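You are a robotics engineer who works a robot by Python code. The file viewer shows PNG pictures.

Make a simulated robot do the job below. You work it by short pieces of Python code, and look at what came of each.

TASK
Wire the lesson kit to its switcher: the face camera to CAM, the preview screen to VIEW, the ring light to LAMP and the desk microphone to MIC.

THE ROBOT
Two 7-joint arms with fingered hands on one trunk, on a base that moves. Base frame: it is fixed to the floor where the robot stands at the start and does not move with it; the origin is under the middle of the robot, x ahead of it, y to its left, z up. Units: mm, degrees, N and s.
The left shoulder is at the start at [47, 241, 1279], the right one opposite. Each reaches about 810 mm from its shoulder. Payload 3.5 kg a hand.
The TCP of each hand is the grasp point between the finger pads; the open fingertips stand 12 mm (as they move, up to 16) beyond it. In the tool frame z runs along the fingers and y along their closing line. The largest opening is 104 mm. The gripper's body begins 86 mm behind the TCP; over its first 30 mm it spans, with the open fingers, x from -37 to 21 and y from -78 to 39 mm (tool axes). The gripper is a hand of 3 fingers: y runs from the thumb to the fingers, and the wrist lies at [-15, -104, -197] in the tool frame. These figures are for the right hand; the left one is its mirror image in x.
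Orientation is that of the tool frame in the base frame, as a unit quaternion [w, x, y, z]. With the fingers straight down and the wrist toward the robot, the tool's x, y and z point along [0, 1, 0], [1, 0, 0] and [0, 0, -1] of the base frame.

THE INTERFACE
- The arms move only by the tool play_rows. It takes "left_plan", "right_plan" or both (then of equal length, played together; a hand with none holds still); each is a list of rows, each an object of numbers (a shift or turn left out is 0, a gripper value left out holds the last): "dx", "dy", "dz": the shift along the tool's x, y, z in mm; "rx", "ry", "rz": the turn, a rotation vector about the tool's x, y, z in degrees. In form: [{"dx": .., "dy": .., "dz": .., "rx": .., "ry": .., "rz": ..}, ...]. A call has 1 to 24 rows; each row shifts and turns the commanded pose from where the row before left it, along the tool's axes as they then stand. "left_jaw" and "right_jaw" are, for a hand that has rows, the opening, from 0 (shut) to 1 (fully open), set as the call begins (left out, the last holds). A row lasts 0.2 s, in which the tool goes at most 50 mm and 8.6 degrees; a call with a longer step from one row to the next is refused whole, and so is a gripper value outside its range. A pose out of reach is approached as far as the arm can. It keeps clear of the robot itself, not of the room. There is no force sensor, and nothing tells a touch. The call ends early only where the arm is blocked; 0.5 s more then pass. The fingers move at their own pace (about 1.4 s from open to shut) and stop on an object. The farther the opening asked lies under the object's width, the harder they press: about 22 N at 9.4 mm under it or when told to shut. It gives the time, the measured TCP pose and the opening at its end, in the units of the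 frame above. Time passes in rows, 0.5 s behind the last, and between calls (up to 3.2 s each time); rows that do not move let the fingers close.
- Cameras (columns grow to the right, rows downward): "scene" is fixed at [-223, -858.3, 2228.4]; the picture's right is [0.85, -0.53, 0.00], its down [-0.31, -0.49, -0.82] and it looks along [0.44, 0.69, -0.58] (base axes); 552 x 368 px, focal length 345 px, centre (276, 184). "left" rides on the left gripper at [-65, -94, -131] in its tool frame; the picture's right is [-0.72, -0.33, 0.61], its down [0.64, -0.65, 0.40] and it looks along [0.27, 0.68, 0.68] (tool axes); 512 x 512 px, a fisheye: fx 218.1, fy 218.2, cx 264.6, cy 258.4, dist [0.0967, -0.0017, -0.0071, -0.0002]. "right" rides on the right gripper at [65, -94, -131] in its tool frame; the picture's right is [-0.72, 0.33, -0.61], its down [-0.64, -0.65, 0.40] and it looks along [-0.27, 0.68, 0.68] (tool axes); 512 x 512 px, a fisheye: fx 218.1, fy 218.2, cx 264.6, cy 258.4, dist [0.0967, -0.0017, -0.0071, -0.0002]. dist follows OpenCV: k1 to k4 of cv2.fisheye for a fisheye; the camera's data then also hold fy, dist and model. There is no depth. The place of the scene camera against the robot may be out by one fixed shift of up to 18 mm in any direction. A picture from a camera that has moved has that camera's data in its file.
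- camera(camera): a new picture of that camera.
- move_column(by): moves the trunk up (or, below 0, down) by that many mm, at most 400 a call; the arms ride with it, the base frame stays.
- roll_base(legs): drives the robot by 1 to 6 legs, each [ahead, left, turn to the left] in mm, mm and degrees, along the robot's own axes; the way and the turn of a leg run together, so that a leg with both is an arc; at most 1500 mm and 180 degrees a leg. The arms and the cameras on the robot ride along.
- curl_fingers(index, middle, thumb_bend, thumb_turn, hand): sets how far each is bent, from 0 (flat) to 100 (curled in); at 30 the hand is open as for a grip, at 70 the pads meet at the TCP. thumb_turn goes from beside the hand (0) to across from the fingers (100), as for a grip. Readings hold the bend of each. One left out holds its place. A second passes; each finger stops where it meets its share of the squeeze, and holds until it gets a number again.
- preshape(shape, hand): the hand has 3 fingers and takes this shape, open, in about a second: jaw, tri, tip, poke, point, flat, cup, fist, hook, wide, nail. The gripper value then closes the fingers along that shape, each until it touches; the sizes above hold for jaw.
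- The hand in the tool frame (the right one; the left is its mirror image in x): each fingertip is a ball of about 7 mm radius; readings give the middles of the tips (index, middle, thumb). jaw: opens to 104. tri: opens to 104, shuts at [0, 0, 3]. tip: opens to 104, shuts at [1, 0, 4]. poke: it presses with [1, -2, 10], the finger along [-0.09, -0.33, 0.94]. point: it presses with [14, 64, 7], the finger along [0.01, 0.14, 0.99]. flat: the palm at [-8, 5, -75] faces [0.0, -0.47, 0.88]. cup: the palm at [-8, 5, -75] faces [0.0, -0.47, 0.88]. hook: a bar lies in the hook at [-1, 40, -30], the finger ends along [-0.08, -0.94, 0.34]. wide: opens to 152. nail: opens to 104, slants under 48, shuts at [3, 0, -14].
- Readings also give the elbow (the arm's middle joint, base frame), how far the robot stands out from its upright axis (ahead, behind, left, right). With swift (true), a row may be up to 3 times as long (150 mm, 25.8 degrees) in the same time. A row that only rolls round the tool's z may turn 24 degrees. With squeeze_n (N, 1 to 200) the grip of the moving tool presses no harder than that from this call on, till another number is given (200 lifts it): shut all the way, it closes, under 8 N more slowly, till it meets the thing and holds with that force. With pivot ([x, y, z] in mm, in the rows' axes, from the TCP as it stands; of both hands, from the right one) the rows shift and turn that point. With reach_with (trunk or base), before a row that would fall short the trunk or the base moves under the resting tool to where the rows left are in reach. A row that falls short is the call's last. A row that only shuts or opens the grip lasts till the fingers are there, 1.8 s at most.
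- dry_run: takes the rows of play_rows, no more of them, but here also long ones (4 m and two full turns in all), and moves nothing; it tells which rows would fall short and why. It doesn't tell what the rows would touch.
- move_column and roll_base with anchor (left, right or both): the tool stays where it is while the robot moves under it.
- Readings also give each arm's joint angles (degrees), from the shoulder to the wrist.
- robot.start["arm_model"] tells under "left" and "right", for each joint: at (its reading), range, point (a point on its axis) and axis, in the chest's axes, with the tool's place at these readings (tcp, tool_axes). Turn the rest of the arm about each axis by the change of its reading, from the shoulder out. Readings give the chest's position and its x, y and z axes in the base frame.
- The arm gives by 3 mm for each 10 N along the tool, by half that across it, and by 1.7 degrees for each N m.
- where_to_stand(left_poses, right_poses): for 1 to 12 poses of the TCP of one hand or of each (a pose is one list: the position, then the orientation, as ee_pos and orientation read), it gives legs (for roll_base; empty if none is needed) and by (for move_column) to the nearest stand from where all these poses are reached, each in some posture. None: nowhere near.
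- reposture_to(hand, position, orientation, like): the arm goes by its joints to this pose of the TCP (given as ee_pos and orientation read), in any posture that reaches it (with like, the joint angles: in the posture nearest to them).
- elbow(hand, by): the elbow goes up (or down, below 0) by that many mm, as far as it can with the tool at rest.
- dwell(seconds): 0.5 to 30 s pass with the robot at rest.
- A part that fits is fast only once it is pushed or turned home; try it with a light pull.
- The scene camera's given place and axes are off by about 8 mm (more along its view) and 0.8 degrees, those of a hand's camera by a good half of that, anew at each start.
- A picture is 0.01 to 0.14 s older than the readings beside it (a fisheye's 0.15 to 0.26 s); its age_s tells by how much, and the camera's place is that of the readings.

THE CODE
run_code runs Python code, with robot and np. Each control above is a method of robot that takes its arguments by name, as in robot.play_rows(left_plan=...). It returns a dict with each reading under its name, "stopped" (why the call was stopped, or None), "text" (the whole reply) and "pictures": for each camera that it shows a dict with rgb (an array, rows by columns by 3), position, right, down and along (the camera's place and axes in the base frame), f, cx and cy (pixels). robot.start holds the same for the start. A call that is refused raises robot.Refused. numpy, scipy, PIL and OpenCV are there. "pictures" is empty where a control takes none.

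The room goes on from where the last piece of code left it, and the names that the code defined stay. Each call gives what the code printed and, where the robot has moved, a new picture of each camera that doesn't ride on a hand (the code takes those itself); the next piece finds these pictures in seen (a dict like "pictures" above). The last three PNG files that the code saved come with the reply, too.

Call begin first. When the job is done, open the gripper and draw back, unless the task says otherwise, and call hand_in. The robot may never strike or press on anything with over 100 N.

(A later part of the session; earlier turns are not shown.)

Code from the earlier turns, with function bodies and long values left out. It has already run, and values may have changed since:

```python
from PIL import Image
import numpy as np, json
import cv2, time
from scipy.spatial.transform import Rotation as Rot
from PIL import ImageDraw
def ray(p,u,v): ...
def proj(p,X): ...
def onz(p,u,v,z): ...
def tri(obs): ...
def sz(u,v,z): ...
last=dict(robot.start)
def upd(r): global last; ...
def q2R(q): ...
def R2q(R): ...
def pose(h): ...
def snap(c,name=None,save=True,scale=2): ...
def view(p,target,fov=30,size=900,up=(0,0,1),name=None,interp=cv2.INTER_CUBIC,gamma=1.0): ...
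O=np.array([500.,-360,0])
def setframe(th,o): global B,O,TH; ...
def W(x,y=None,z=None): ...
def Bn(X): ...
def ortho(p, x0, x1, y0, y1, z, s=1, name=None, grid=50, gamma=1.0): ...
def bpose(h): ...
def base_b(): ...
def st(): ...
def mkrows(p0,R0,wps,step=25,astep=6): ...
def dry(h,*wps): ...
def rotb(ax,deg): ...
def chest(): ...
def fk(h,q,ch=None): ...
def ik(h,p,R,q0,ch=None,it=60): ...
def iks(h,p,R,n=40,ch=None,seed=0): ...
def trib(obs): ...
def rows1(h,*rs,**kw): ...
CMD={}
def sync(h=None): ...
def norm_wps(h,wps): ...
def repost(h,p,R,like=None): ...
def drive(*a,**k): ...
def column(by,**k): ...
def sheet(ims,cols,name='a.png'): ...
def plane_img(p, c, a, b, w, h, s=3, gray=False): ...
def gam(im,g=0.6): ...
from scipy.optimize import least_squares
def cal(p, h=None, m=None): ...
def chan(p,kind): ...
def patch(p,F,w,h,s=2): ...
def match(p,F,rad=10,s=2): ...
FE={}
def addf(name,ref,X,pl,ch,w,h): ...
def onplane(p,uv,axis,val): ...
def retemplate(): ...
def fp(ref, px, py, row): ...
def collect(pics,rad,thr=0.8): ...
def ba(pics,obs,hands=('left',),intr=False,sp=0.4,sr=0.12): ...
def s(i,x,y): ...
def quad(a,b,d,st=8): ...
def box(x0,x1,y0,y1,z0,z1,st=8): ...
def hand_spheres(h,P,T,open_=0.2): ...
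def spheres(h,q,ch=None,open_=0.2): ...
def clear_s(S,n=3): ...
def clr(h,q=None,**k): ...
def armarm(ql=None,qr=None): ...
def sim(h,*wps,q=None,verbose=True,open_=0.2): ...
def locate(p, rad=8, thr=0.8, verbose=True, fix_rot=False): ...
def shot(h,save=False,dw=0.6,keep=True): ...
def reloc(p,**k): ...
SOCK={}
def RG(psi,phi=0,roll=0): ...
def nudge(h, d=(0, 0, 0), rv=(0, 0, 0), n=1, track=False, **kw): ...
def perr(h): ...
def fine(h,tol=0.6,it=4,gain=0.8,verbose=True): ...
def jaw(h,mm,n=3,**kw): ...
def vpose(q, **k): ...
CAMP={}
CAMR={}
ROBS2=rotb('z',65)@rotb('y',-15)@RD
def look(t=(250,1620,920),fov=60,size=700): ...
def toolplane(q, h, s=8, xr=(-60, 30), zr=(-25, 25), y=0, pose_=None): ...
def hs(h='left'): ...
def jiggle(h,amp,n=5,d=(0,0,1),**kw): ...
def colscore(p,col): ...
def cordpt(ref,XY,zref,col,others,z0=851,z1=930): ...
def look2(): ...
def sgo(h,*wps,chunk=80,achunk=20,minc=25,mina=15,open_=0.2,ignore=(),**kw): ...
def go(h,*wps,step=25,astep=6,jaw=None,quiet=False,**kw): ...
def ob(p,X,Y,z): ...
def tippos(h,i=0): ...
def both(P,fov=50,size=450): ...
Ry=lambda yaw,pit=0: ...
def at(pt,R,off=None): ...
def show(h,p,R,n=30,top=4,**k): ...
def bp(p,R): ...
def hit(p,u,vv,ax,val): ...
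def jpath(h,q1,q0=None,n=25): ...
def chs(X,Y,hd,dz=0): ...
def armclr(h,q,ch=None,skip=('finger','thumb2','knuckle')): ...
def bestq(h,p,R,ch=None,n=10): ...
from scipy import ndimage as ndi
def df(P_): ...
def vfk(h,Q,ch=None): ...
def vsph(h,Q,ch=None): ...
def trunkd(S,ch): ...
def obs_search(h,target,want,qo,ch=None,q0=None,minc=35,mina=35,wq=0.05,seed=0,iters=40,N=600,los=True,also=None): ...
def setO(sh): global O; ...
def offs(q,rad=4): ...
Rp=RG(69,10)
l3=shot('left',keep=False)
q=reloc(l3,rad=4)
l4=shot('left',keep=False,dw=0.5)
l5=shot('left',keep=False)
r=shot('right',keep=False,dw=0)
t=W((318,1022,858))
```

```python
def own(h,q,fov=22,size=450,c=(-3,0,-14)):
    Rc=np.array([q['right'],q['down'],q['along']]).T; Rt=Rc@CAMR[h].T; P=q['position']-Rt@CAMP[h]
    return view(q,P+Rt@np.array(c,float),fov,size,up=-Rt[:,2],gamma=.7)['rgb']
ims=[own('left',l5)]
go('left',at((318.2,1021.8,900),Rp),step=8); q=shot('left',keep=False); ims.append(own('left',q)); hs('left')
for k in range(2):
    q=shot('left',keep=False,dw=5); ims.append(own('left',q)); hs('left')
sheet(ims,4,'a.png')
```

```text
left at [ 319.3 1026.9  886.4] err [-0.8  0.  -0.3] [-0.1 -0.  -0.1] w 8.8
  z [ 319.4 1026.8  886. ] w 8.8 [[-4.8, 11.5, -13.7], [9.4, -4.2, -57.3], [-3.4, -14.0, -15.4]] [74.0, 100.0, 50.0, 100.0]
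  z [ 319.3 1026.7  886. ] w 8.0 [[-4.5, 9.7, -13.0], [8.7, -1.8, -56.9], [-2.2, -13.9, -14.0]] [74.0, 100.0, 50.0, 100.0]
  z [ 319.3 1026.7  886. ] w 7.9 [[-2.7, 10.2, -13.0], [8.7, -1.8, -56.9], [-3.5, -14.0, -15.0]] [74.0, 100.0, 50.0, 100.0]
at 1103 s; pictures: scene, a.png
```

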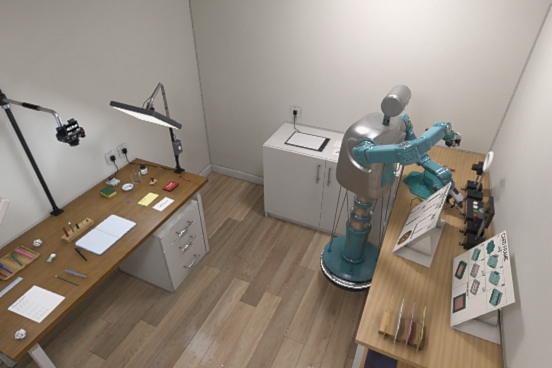

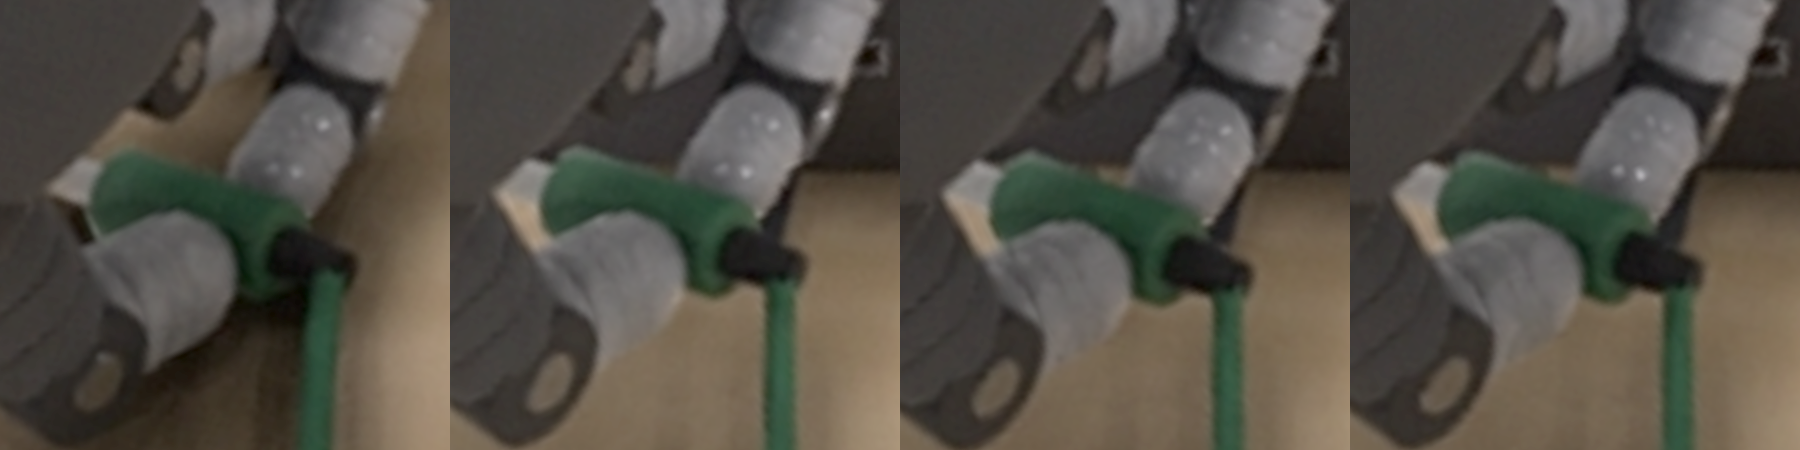

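```python
ST=(320,1130,915)
sgo('left',at((318,1060,915),RG(55,10)),at(ST,RG(0,10)),minc=12,step=15,astep=5)
q=shot('left',keep=False); Image.fromarray(own('left',q,30,600)).save('a.png'); hs('left')
qL=last['left_joint angles']; tg=np.array(ST)+(25,0,0)
V1=obs_search('right',tg,(320,960,950),qL,also=(390,1196,890),minc=30,mina=30)
V2=obs_search('right',tg,(370,1040,1100),qL,also=(390,1050,900),minc=30,mina=30)
```

```text
left at [ 325.  1130.6  900.3] err [-0.4  0.6 -1.4] w 7.9 q [37, 55, -44, 94, 85, -56, -59] min clear (34, 'boxes', 'finger')
  z [ 325.  1130.6  900.4] w 7.9 [[-2.7, 10.2, -13.0], [8.7, -1.8, -56.9], [-3.5, -14.0, -15.0]] [74.0, 100.0, 50.0, 100.0]
[54, -11, -89, 66, -61, -46, -1] {'cam': array([246., 983., 988.]), 'dist': 191, 'clear': 30, 'arms': 30, 'margin': 12, 'off': 48, 'mask': 64, 'J': 104} tcp [ 373. 1055. 1071.] z [0.91, -0.24, 0.35]
[85, -11, -96, 47, 70, -61, 84] {'cam': array([ 342., 1007., 1138.]), 'dist': 254, 'clear': 30, 'arms': 114, 'margin': 12, 'off': 48, 'mask': 80, 'J': 69} tcp [374. 969. 977.] z [-0.12, 0.39, -0.91]
at 1109 s; pictures: scene, a.png
```

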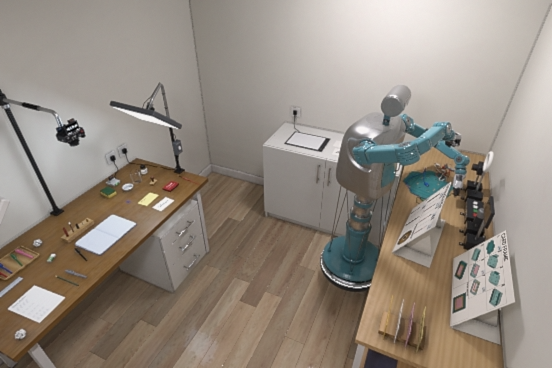

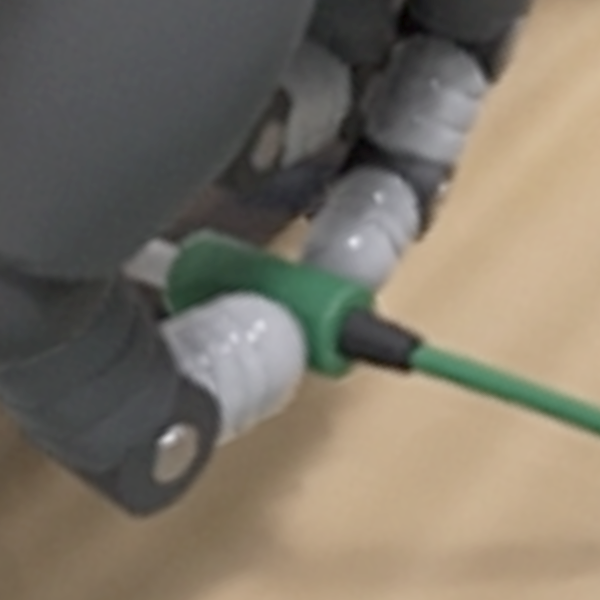

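```python
R0=RG(0,10)
sgo('left',at((325,1040,900),R0),at((328,965.4,881),R0),minc=12,step=15,ignore=('table',))
qL=[last['left_joint angles'],ik('left',*at((372,965.4,881),R0),last['left_joint angles'])[0]]
for sd,want in enumerate([(350,800,1060),(330,790,1100),(300,810,1080)]):
    V=obs_search('right',(375,965,881),want,qL,minc=45,mina=40,seed=sd,wq=0.1)
    sim('right',((300,880,1290),ROBS2),(V[1]+(-20,0,150),V[2]),(V[1],V[2]))
```

```text
left at [332.9 965.  869.1] err [-0.5 -0.4  1.4] w 7.9 q [46, 29, -53, 81, 66, -56, -46] min clear (42, 'boxes', 'finger')
[87, 4, -95, 46, 152, -51, -153] {'cam': array([ 344.,  795., 1090.]), 'dist': 271, 'clear': 45, 'arms': 40, 'margin': 12, 'off': 42, 'mask': 107, 'J': 67} tcp [ 398.  953. 1071.] z [0.69, 0.51, -0.51]
[ 300.  880. 1290.] ok q [109, 22, -79, 75, 121, -62, -27] margin 43 clear (189, 'card', 'thumb2') arms (226, 'wrist', 'finger')
[ 378.3  953.3 1220.8] ok q [89, 7, -65, 60, 118, -63, -123] margin 30 clear (114, 'screen', 'thumb') arms (140, 'wrist', 'finger')
[ 398.3  953.3 1070.8] ok q [75, 2, -66, 46, 117, -60, -142] margin 25 clear (30, 'card', 'fore') arms (48, 'roll', 'finger')
[85, 10, -90, 62, 120, -39, -134] {'cam': array([ 330.,  790., 1100.]), 'dist': 284, 'clear': 45, 'arms': 40, 'margin': 33, 'off': 33, 'mask': 118, 'J': 29} tcp [ 406.  935. 1060.] z [0.81, 0.33, -0.49]
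[ 300.  880. 1290.] ok q [109, 22, -79, 75, 121, -62, -27] margin 43 clear (189, 'card', 'thumb2') arms (226, 'wrist', 'finger')
[ 385.7  935.1 1210.4] ok q [93, 12, -74, 71, 107, -54, -113] margin 35 clear (106, 'screen', 'thumb2') arms (134, 'wrist', 'finger')
[ 405.7  935.1 1060.4] ok q [78, 9, -76, 62, 105, -46, -129] margin 32 clear (39, 'card', 'fore') arms (51, 'roll', 'finger')
[88, 9, -97, 63, 128, -28, -122] {'cam': array([ 317.,  806., 1093.]), 'dist': 271, 'clear': 45, 'arms': 40, 'margin': 32, 'off': 39, 'mask': 120, 'J': 52} tcp [ 417.  938. 1064.] z [0.81, 0.23, -0.53]
[ 300.  880. 1290.] ok q [109, 22, -79, 75, 121, -62, -27] margin 43 clear (189, 'card', 'thumb2') arms (226, 'wrist', 'finger')
[ 397.1  938.2 1213.8] ok q [94, 12, -76, 72, 104, -46, -97] margin 35 clear (104, 'screen', 'thumb2') arms (140, 'wrist', 'finger')
[ 417.1  938.2 1063.8] ok q [78, 9, -78, 63, 104, -38, -114] margin 32 clear (36, 'card', 'fore') arms (57, 'roll', 'finger')
at 1113 s; pictures: scene
```

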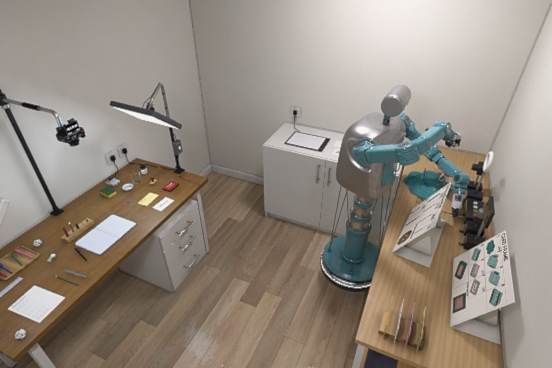

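```python
VM=(V[1]+(-8,-5,0),V[2])
sgo('right',((300,880,1290),ROBS2),(VM[0]+(-20,0,150),VM[1]),VM,chunk=50,achunk=15,minc=22)
def pair():
    r=shot('right',keep=False); l=shot('left',keep=False,dw=0); return reloc(l,rad=4),reloc(r,rad=4)
l,r=pair(); locate(l,rad=4); locate(r,rad=4); print(l.get('shift'),r.get('shift'),armarm(),clr('right'))
sheet([view(r,W((365,965,881)),30,900,gamma=.7)['rgb'],view(l,W((365,965,881)),70,900,gamma=.7)['rgb']],2,'a.png')
```

```text
right at [ 407.9  933.5 1066. ] err [-1.2  0.3  2.2] w 0.0 q [77, 11, -77, 67, 101, -38, -111] min clear (35, 'card', 'cam')
7 shift [0.03, -0.02, 0.09] rot [-0.0, 0.03, 0.01] rms 0.06
5 shift [0.38, -0.08, -0.28] rot [0.04, 0.03, 0.03] rms 0.1
[ 1.  -0.7  0.1 -0.2  0.1 -0. ] [ 1.6 -3.2  2.6 -0.  -0.1  0.1] (58, 'roll', 'finger') [(36, 'card', 'fore'), (48, 'mic', 'thumb2'), (50, 'screen', 'thumb')]
at 1125 s; pictures: scene, a.png
```

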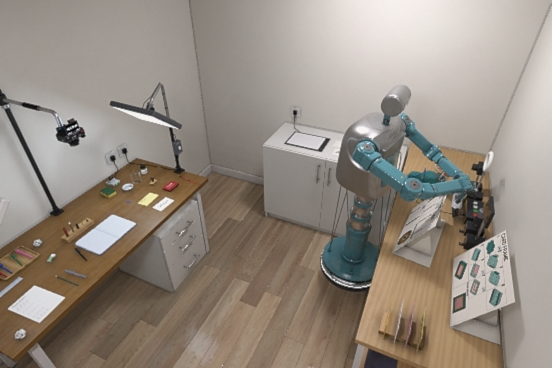

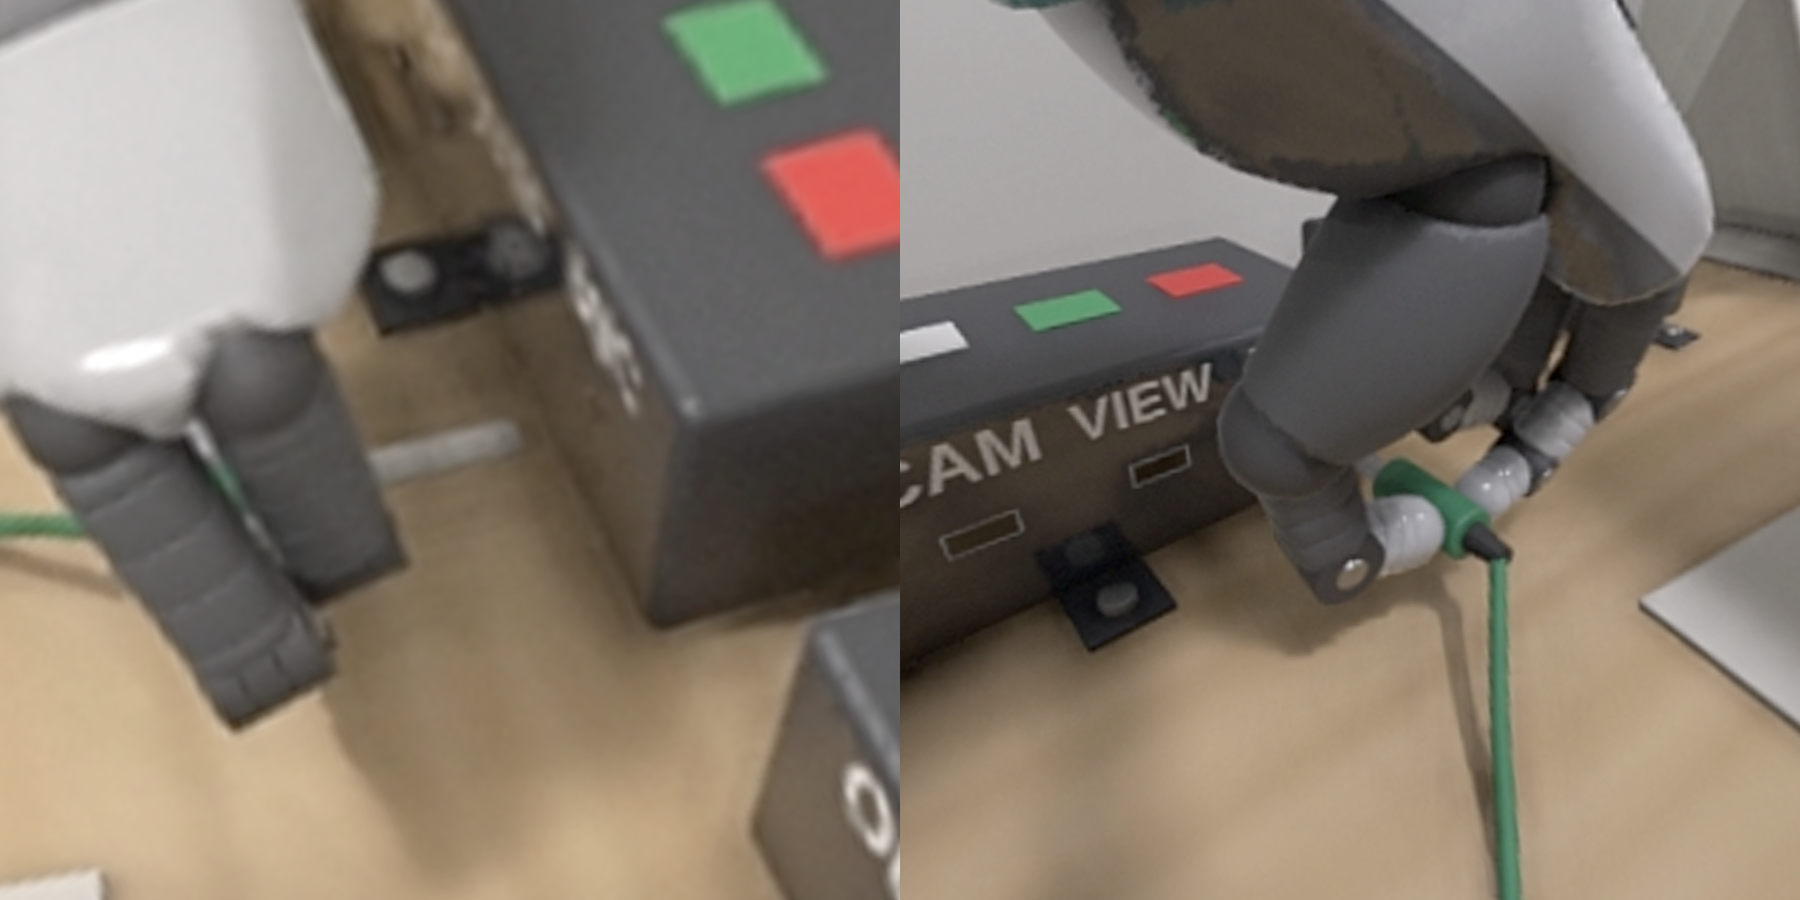

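```python
from scipy.optimize import minimize
# round plugs: x=0 at the shoulder (front of the body), +x to the tip. sections (x0,x1,r0,r1)
JACK=dict(pin=(0,29.5,3.17,3.17),body=(-28,0,6.6,6.6),rel=(-38,-28,2.9,4.0))
def axes_(yaw,pit,roll=0): return rotb('z',yaw)@rotb('y',-pit)@rotb('x',roll)
def labim(p):
    if 'lab' not in p: p['lab']=cv2.cvtColor((p['rgb']/255.).astype(np.float32),cv2.COLOR_RGB2Lab)
    return p['lab']
def samp(p,P_):
    m=proj(p,P_@B.T+O); L=labim(p); return np.stack([ndi.map_coordinates(L[...,k],[m[...,1],m[...,0]],order=1) for k in range(3)],-1)
def rect(p,c,a,x0,x1,w=12,s=12):
    n=np.cross(a,c-Bn(p['position'])); n/=np.linalg.norm(n)
    xs=np.arange(x0,x1,1/s); ts=np.arange(w,-w,-1/s); P_=c+xs[None,:,None]*a+ts[:,None,None]*n
    m=proj(p,P_@B.T+O).astype(np.float32); return cv2.remap(p['rgb'],m[...,0],m[...,1],cv2.INTER_CUBIC),n
def overlay_round(p,c,a,M,x0=-48,x1=44,w=13,s=12,g=0.7,sock=None):
    im,n=rect(p,c,a,x0,x1,w,s); I=Image.fromarray(gam(im,g)); d=ImageDraw.Draw(I,'RGBA'); o=Bn(p['position'])
    def uv(P_):
        N_=np.cross(a,n); t=((c-o)@N_)/((P_-o)@N_); Q=o+(P_-o)*t[...,None]-c; return np.stack([(Q@a-x0)*s,(w-Q@n)*s],-1)
    m=np.cross(a,n); th=np.linspace(0,2*np.pi,40)
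    for k,(xa,xb,ra,rb) in M.items():
        for sg in (1,-1): d.line([((xa-x0)*s,(w-sg*ra)*s),((xb-x0)*s,(w-sg*rb)*s)],fill=(255,0,0,130))
        for x,r_ in ((xa,ra),(xb,rb)):
            U=uv(c+a*x+r_*(np.cos(th)[:,None]*n+np.sin(th)[:,None]*m))
            for u in U: d.point(tuple(u),fill=(255,255,0,255)); d.point((u[0]+1,u[1]),fill=(255,255,0,255))
    if sock is not None:
        U=uv(np.array(sock[0])+sock[1]*np.stack([0*th,np.cos(th),np.sin(th)],1)); d.line([tuple(u) for u in U],fill=(0,255,255,200))
    for x in range(int(np.ceil(x0/10))*10,x1,10): d.text(((x-x0)*s,0),str(x),fill=(255,255,0))
    d.text((2,2*w*s-12),p['hand']+' n=%s'%np.round(n,2),fill=(255,255,0))
    return np.array(I)
hp=vpose(l); c0=hp[0]+hp[1]@np.array([-3.5,-1.5,-14])+np.array([19,0,0]); a0=np.array([1.,0,0]); print(c0)
sheet([overlay_round(p,c0,a0,JACK,sock=(SOCK['MIC'],3.5),s=16) for p in (l,r)],1,'a.png')
```

```text
[347.1 966.9 883.2]
at 1125 s; pictures: a.png
```

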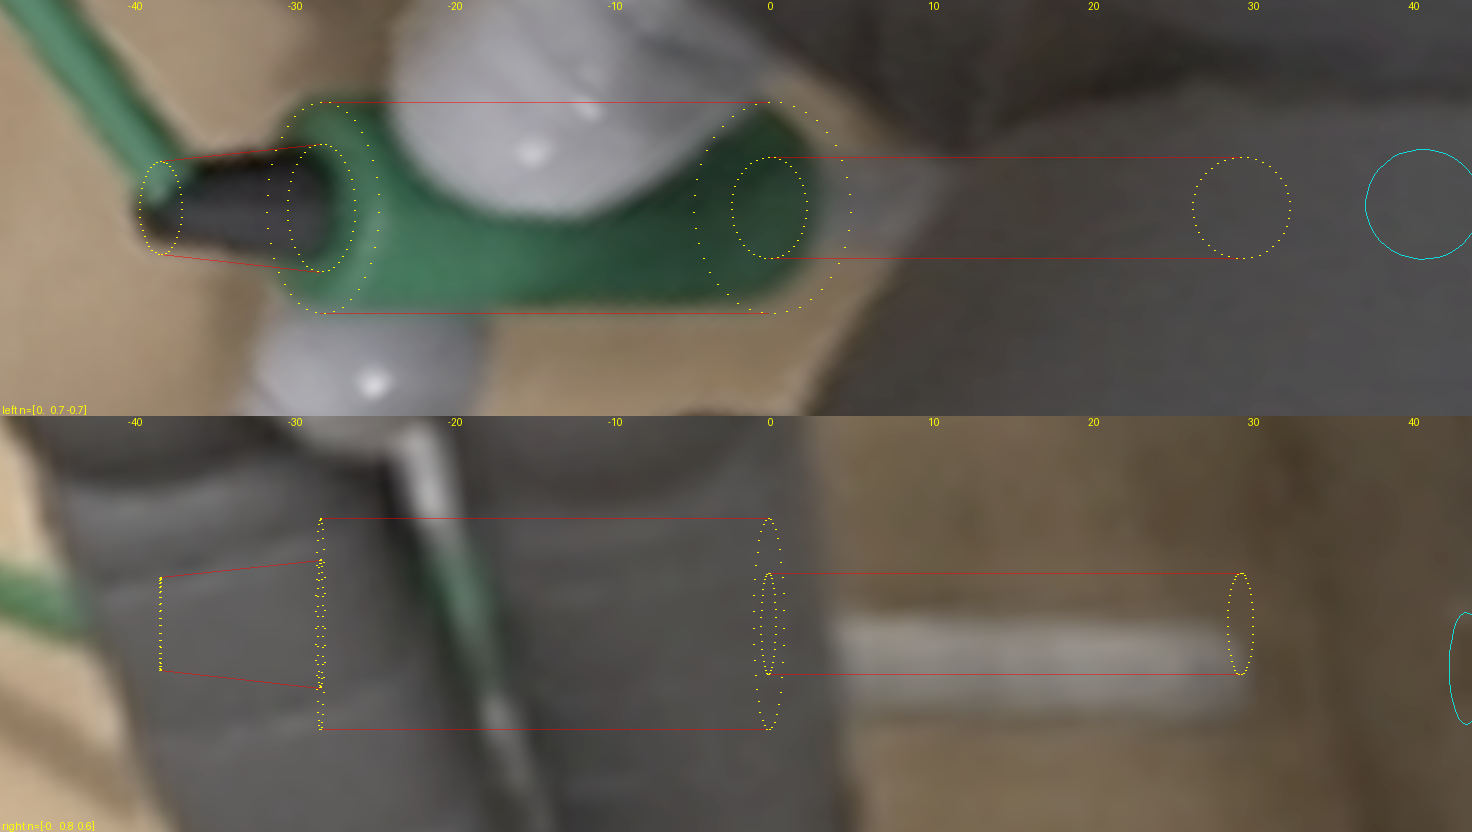

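```python
JACK=dict(pin=(0,29.5,3.17,3.17),body=(-27.5,0,6.7,6.7),rel=(-37.5,-27.5,2.5,3.7))
def edge1(p,pts,dirn,rng=2.0,st=0.1,wl=(1,1.5,1.5)):
    ts=np.arange(-rng,rng+1e-6,st); Pp=pts[:,None]+ts[None,:,None]*dirn
    m=proj(p,Pp@B.T+O); L=labim(p)
    if 'labs' not in p: p['labs']=[ndi.spline_filter(L[...,k].astype(float),3) for k in range(3)]
    prof=np.stack([ndi.map_coordinates(p['labs'][k],[m[...,1],m[...,0]],order=3,prefilter=False).mean(0)*wl[k] for k in range(3)],-1)
    g=np.linalg.norm(ndi.gaussian_filter1d(prof,0.35/st,axis=0,order=1,mode='nearest'),axis=1)/st
    i=np.argmax(g*np.exp(-0.5*(ts/(rng*1.2))**2)); 
    while 0<i<len(ts)-1 and max(g[i-1],g[i+1])>g[i]: i+= 1 if g[i+1]>g[i-1] else -1
    if i==0 or i==len(ts)-1: return None
    return ts[i]+st*0.5*(g[i-1]-g[i+1])/(g[i-1]-2*g[i]+g[i+1]), g[i]
def fit_round(views,c,yaw,pit,M,its=(3,1.5,1.2),verbose=True):
    # views: list of (pic,[(section,side,x0,x1)...]); side 0 = the tip's end
    c=np.array(c,float)
    for rng in its:
        A=axes_(yaw,pit); a=A[:,0]; rows=[];rhs=[];wt=[];nm=[]
        for p,segs in views:
            o=Bn(p['position']); n=np.cross(a,c-o); n/=np.linalg.norm(n)
            for sec,sg,xa,xb in segs:
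                x0,x1,r0,r1=M[sec]
                if sg==0:
                    P_=c+a*xa; v=(P_-o)/np.linalg.norm(P_-o); e=a-v*(a@v); e/=np.linalg.norm(e); mm=np.cross(a,n); mm*=np.sign(mm@e)*np.sign(xb)
                    rr=(r0 if xa==x0 else r1); pts=P_+mm*rr*0.9+np.linspace(-rr*.4,rr*.4,5)[:,None]*n
                    f=edge1(p,pts,e,rng); dirn=e; xm=xa
                else:
                    xs=np.linspace(xa,xb,int(abs(xb-xa)*2)+2); rs=r0+(r1-r0)*(xs-x0)/(x1-x0); pts=c+xs[:,None]*a+sg*rs[:,None]*n
                    f=edge1(p,pts,n,rng); dirn=n; xm=xs.mean()
                if f is None: continue
                rows.append(np.r_[dirn,np.radians(xm)*(dirn@A[:,1]),np.radians(xm)*(dirn@A[:,2])]); rhs.append(f[0]); wt.append(min(1,f[1]/8)/0.15*(0.5 if sg==0 else 1)); nm.append((p['hand'][0],sec,sg,xa))
        rows=np.array(rows);rhs=np.array(rhs);wt=np.array(wt)
        s=least_squares(lambda x:np.r_[(rows@x-rhs)*wt,x/np.array([1.5,3,3,5,5])],np.zeros(5),loss='soft_l1',f_scale=1.5)
        c=c+s.x[:3]; yaw+=s.x[3]; pit+=s.x[4]
    res=rhs-rows@s.x; sd=np.sqrt(np.diag(np.linalg.inv(s.jac.T@s.jac)))
    if verbose: print(' '.join('%s%s%+d@%d:%.2f'%(*k,v) for k,v in zip(nm,res)))
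    a=axes_(yaw,pit)[:,0]; tip=c+a*M['pin'][1]
    print('shoulder',np.round(c,2).tolist(),'yaw %.2f pit %.2f'%(yaw,pit),'tip',np.round(tip,2).tolist(),'sd',np.round(sd,2).tolist())
    return c,yaw,pit
SL=[('body',-1,-16,-11),('body',-1,-11,-6),('body',-1,-6,-2),('body',-1,-26,-19),('body',1,-27,-25),('rel',1,-34,-31.5),('rel',-1,-36,-31.5),('pin',-1,3.5,6),('pin',1,3.5,7)]
SR=[('pin',s,x,x+7) for s in (1,-1) for x in (6,13,20)]+[('pin',0,29.5,1)]
c1,y1,p1=fit_round([(l,SL),(r,SR)],c0+(0,-1.5,-1.7),0,0,JACK)
sheet([overlay_round(p,c1,axes_(y1,p1)[:,0],JACK,sock=(SOCK['MIC'],3.5),s=16) for p in (l,r)],1,'a.png'); print(SOCK['MIC'])
```

```text
lbody-1@-16:-0.02 lbody-1@-11:0.02 lbody-1@-6:0.03 lbody-1@-26:-0.09 lbody+1@-27:0.05 lrel+1@-34:0.15 lrel-1@-36:-0.11 lpin-1@3:-0.63 lpin+1@3:0.36 rpin+1@6:-0.25 rpin+1@13:-0.25 rpin+1@20:-0.25 rpin-1@6:0.66 rpin-1@13:0.68 rpin-1@20:0.75 rpin+0@29:0.00
shoulder [346.84, 965.51, 881.29] yaw -1.52 pit -1.52 tip [376.32, 964.73, 880.51] sd [0.32, 0.3, 0.33, 1.0, 1.08]
[390.9 965.1 880.9]
at 1125 s; pictures: a.png
```

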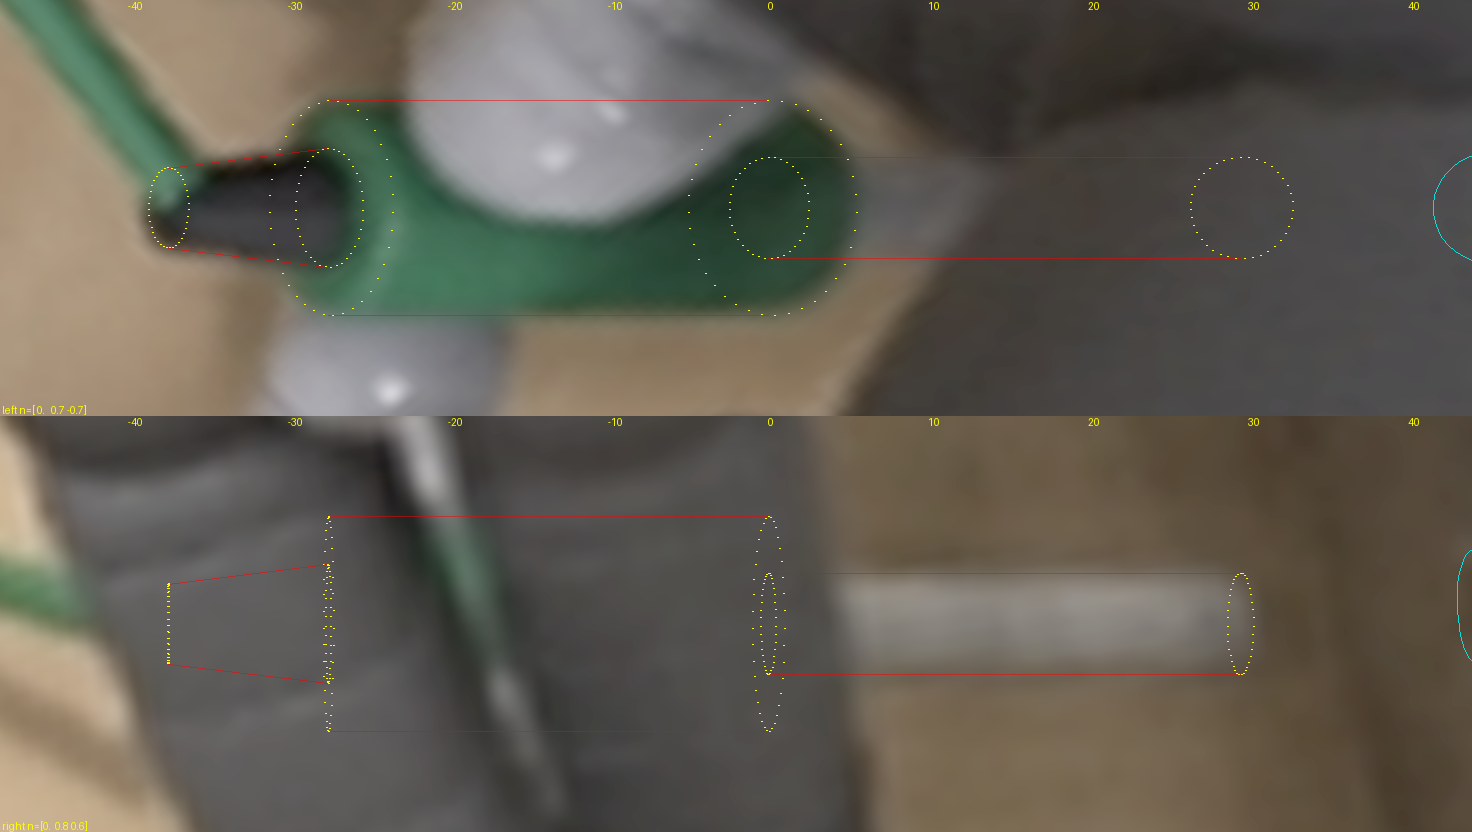

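```python
SOCK['MIC']=np.array([390.9,965.35,880.9])
def setplug(l,c,A):
    P,R=vpose(l); global PT; PT=(R.T@(c-P),R.T@A)
def plugpose(l):
    v=vpose(l)
    if v is None: raise RuntimeError('no fix')
    return v[0]+v[1]@PT[0], v[1]@PT[1], v
def ypr(A): 
    return np.degrees([np.arctan2(A[1,0],A[0,0]),np.arcsin(A[2,0]),np.arctan2(A[2,1],A[2,2])])
def servo(sock,gap,L,tol=0.35,tola=0.6,it=6,roll=False,gain=0.85,h='left',dyz=(0,0)):
    for i in range(it+1):
        l=shot(h,keep=False,dw=0.5); c,A,v=plugpose(l); tip=c+A[:,0]*L
        e=np.array(sock)+(-gap,dyz[0],dyz[1])-tip
        rv=np.degrees(Rot.from_matrix(A.T).as_rotvec()) if roll else np.degrees(np.cross(A[:,0],[1,0,0]))
        print('  tip err',np.round(-e,2).tolist(),'ypr',np.round(ypr(A),1).tolist())
        if (np.abs(e[1:]).max()<tol and abs(e[0])<1.2 and np.abs(rv).max()<tola) or i==it: return l
        if np.abs(rv).max()<tola*0.7: rv=rv*0
        D=Rot.from_rotvec(np.radians(rv)).as_matrix(); d=e-(D@(tip-v[0])-(tip-v[0]))
        g=1 if np.linalg.norm(d)>3 else gain
        nudge(h,d*g,rv*g,n=max(1,int(np.linalg.norm(d)/4)+1),track=True)
setplug(l,c1,axes_(y1,p1)); print(PT[0],PT[1][:,0])
l=servo(SOCK['MIC'],3.5,29.5)
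l,r=pair(); c,A,_=plugpose(l); yy=ypr(A)
c1,y1,p1=fit_round([(l,SL),(r,SR)],c,yy[0],yy[1],JACK,its=(1.5,1.2)); print('pred',c,yy)
sheet([overlay_round(p,c1,axes_(y1,p1)[:,0],JACK,sock=(SOCK['MIC'],3.5),s=16) for p in (l,r)],1,'a.png')
```

```text
[14.6 -0.2 -8.8] [1.  0.  0.2]
  tip err [-11.1, -0.62, -0.41] ypr [-1.5, -1.5, 0.0]
  tip err [-0.91, -0.01, -1.7] ypr [0.0, -0.2, 0.2]
  tip err [-0.05, 0.47, -0.33] ypr [0.2, -0.4, 0.2]
  tip err [-0.18, 0.47, -0.43] ypr [0.1, -0.4, 0.2]
  tip err [0.31, -0.55, 0.56] ypr [0.1, -0.4, 0.2]
  tip err [0.26, -0.47, 0.51] ypr [0.1, -0.4, 0.2]
  tip err [0.17, -0.46, -0.52] ypr [0.1, -0.4, 0.2]
lbody-1@-16:-0.02 lbody-1@-11:0.06 lbody-1@-6:0.11 lbody-1@-26:-0.10 lbody+1@-27:0.06 lrel+1@-34:0.08 lrel-1@-36:-0.09 lpin-1@3:-0.45 lpin+1@3:0.35 rpin+1@6:-0.04 rpin+1@13:0.14 rpin+1@20:-0.10 rpin-1@6:-0.15 rpin-1@13:-0.06 rpin-1@20:0.12 rpin+0@29:0.00
shoulder [357.85, 963.8, 879.85] yaw -0.34 pit 0.05 tip [387.35, 963.63, 879.88] sd [0.42, 0.19, 0.22, 0.6, 0.67]
pred [358.2 964.8 880.7] [ 0.1 -0.4  0.2]
at 1132 s; pictures: scene, a.png
```

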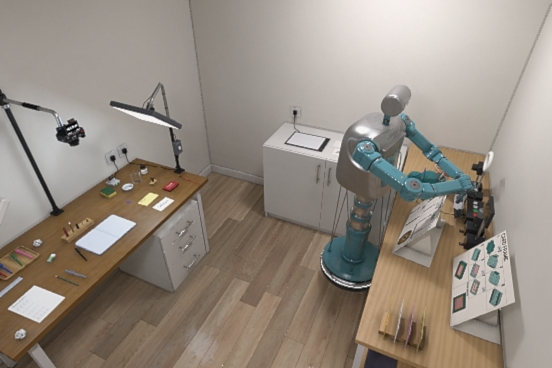

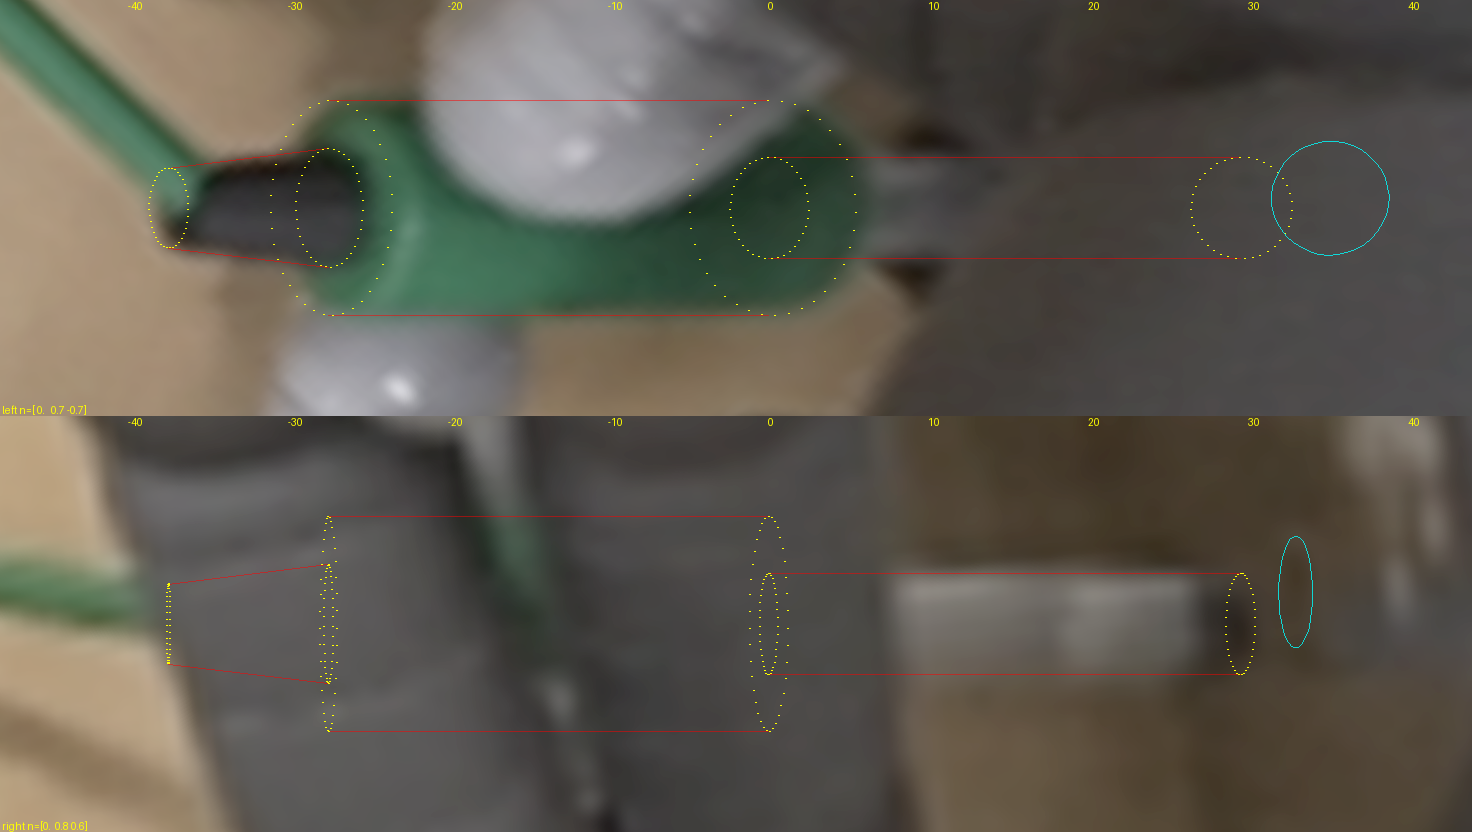

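```python
def feats(p,rad=4):
    for n,F in FE.items():
        m=match(p,F,rad)
        if m and m[1]>0.7: print('  ',n,np.round(m[0]-proj(p,W(F['X'])),2).tolist(),round(float(m[1]),2),end=';')
    print(p.get('shift'))
feats(r); feats(l)
v=view(r,W((385,965,885)),16,1000,gamma=.6); im=Image.fromarray(v['rgb']); d=ImageDraw.Draw(im)
th=np.linspace(0,2*np.pi,30)
for k,rr in (('MIC',3.6),):
    d.line([tuple(u) for u in proj(v,W(SOCK[k]+rr*np.stack([0*th,np.cos(th),np.sin(th)],1)))],fill=(0,255,255))
for n in ('tMIC','b4','b3','tVIEW'):
    u=proj(v,W(FE[n]['X'])); d.ellipse([u[0]-3,u[1]-3,u[0]+3,u[1]+3],outline=(255,255,0))
im.save('a.png')
Image.fromarray(gam(plane_img(r,np.array([390.9,965.35,885]),np.array([0,-1.,0]),np.array([0,0,1.]),70,60,12),.6)).save('b.png')
```

```text
tMIC [-0.26, -0.09] 0.74;   tOUTm [-0.03, -0.17] 0.92;   b1 [0.06, -0.01] 0.96;   b2 [-0.11, 0.09] 0.97;   b3 [0.15, -0.17] 0.98;   b4 [0.03, -0.04] 0.99;[ 1.6 -3.1  2.7 -0.  -0.1  0.1]
   tCAM [0.0, 0.05] 0.94;   tVIEW [-0.01, 0.02] 0.92;   sCAM [0.1, -0.07] 0.88;   sVIEW [0.08, -0.03] 0.75;   b2 [-0.08, -0.09] 0.98;   b3 [0.02, 0.11] 0.99;   b4 [0.01, -0.04] 0.99;[ 1.5 -0.4 -0.3 -0.   0.1 -0. ]
at 1132 s; pictures: a.png, b.png
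```

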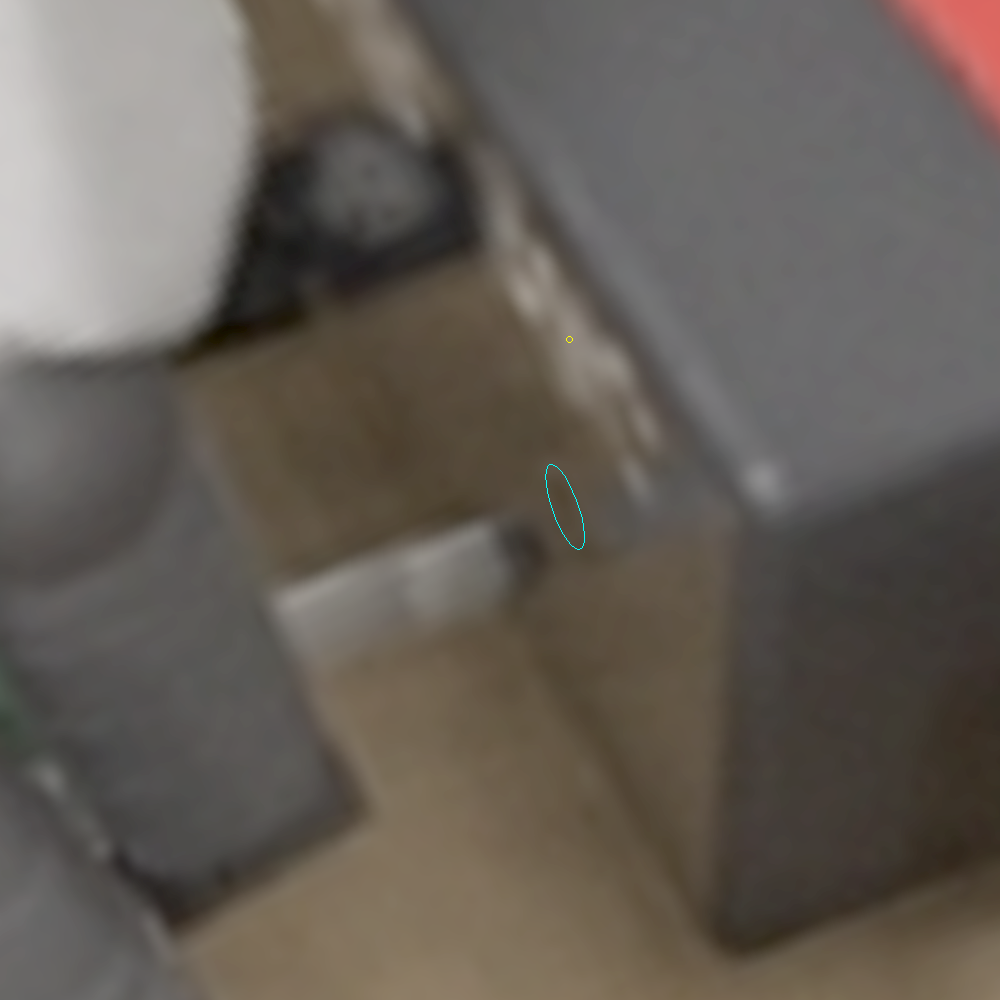

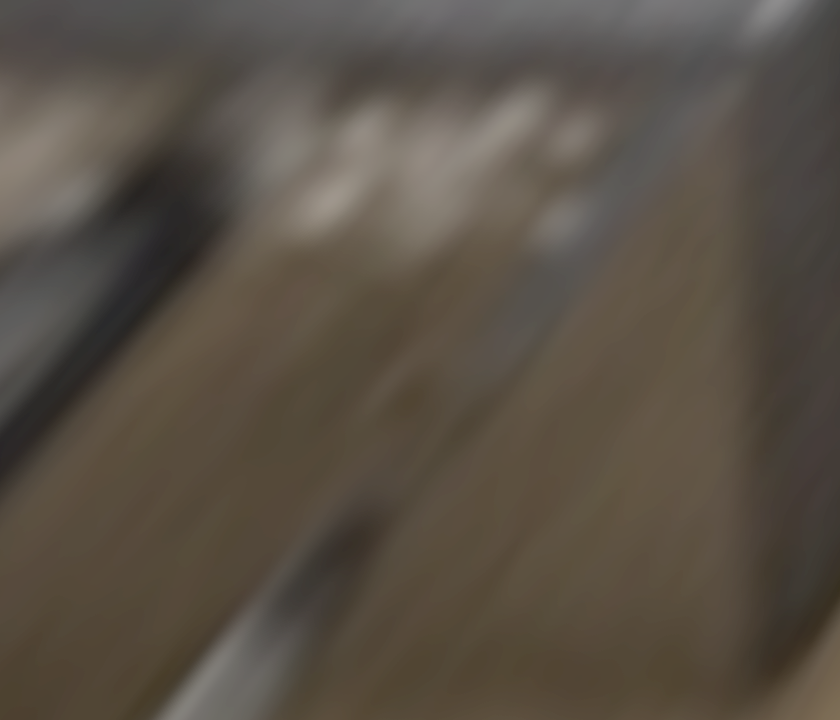

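```python
def meas(M,SL,SR,verbose=False,its=(1.8,1.2)):
    global l,r
    l,r=pair(); c,A,_=plugpose(l); yy=ypr(A)
    c1,y1,p1=fit_round([(l,SL),(r,SR)],c,yy[0],yy[1],M,its=its,verbose=verbose); A1=axes_(y1,p1); setplug(l,c1,A1); return c1,A1
setplug(l,c1,axes_(y1,p1))
SR=[('pin',s,x,x+6) for s in (1,-1) for x in (9,15,20)]
for i in range(5):
    tip=c1+axes_(y1,p1)[:,0]*29.5 if i==0 else c+A[:,0]*29.5
    e=SOCK['MIC']-tip; e[0]=0; print('err',-e)
    if np.abs(e).max()<0.4: break
    nudge('left',e*0.85,track=True); c,A=meas(JACK,SL,SR); print(PT[0])
sheet([overlay_round(p,c,A[:,0],JACK,sock=(SOCK['MIC'],3.5),s=16) for p in (l,r)],1,'a.png'); hs('left')
```

```text
err [-0.  -1.7 -1. ]
shoulder [357.28, 965.45, 881.51] yaw -0.74 pit -0.30 tip [386.77, 965.07, 881.35] sd [1.5, 0.28, 0.31, 0.89, 0.98]
[14.1  0.7 -8.3]
err [-0.  -0.3  0.5]
shoulder [357.08, 966.25, 879.91] yaw -0.60 pit 0.33 tip [386.57, 965.94, 880.08] sd [1.5, 0.24, 0.27, 0.72, 0.8]
[14.1  0.7 -8.2]
err [-0.   0.6 -0.8]
shoulder [357.3, 966.22, 880.5] yaw -1.27 pit -0.92 tip [386.79, 965.56, 880.03] sd [1.5, 0.24, 0.26, 0.75, 0.83]
[14.2  0.4 -8.3]
err [-0.   0.2 -0.9]
shoulder [357.37, 966.56, 881.77] yaw -0.92 pit -0.91 tip [386.86, 966.09, 881.3] sd [1.5, 0.26, 0.29, 0.77, 0.85]
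[14.2  0.1 -8.6]
err [-0.   0.7  0.4]
shoulder [357.27, 966.83, 882.09] yaw -2.09 pit -2.11 tip [386.73, 965.75, 881.0] sd [1.5, 0.33, 0.36, 1.03, 1.14]
[14.3 -0.2 -9. ]
  z [343.3 967.5 868.7] w 8.4 [[-4.0, 10.4, -14.7], [8.7, -1.8, -56.9], [-3.5, -14.0, -15.0]] [74.0, 100.0, 50.0, 100.0]
at 1138 s; pictures: scene, a.png
```

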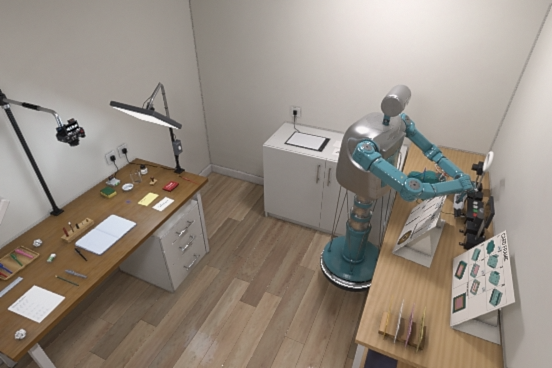

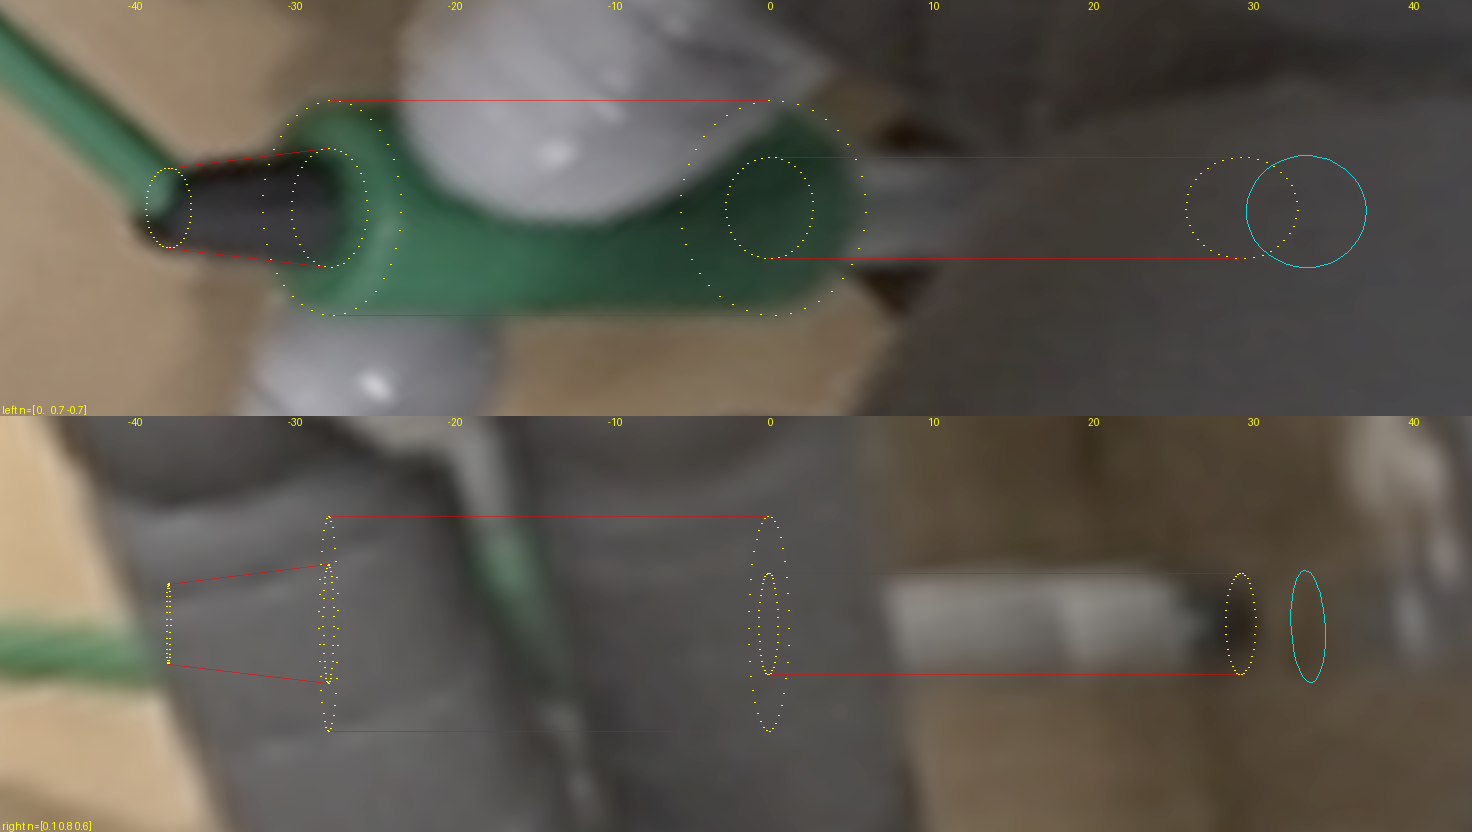

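```python
def strip(l,r,sock,x0=-75,x1=12,s=10,w=11,rr=3.5):
    out=[]
    for p in (l,r):
        im,n=rect(p,np.array(sock),np.array([1.,0,0]),x0,x1,w,s); I=Image.fromarray(gam(im,.7)); d=ImageDraw.Draw(I,'RGBA')
        d.line([(0,w*s),(I.width,w*s)],fill=(0,255,255,70)); d.line([(-x0*s,0),(-x0*s,I.height)],fill=(0,255,255,120))
        for x in range(int(np.ceil(x0/10))*10,x1,10): d.line([((x-x0)*s,0),((x-x0)*s,12)],fill=(255,255,0)); d.text(((x-x0)*s+2,0),str(x),fill=(255,255,0))
        out.append(np.array(I))
    return out
ims=strip(l,r,SOCK['MIC'])
for k in range(4):
    nudge('left',(2.5,0,0),n=2,track=True); l,r=pair(); c,A,v=plugpose(l); print(np.round(c+A[:,0]*29.5-SOCK['MIC'],2),np.round(v[0]-CMD['left'][0],2),last['left_width'])
    ims+=strip(l,r,SOCK['MIC'])
sheet(ims,2,'a.png')
```

```text
[-0.6 -0.5 -0.9] [ 0.9  0.1 -0.3] 8.4
[ 1.4 -0.8 -0.7] [ 0.3 -0.2 -0. ] 8.4
[ 4.4 -0.4  0. ] [0.8 0.1 0.6] 8.4
[ 6.6 -0.4 -0.3] [0.5 0.2 0.3] 8.4
at 1144 s; pictures: scene, a.png
```

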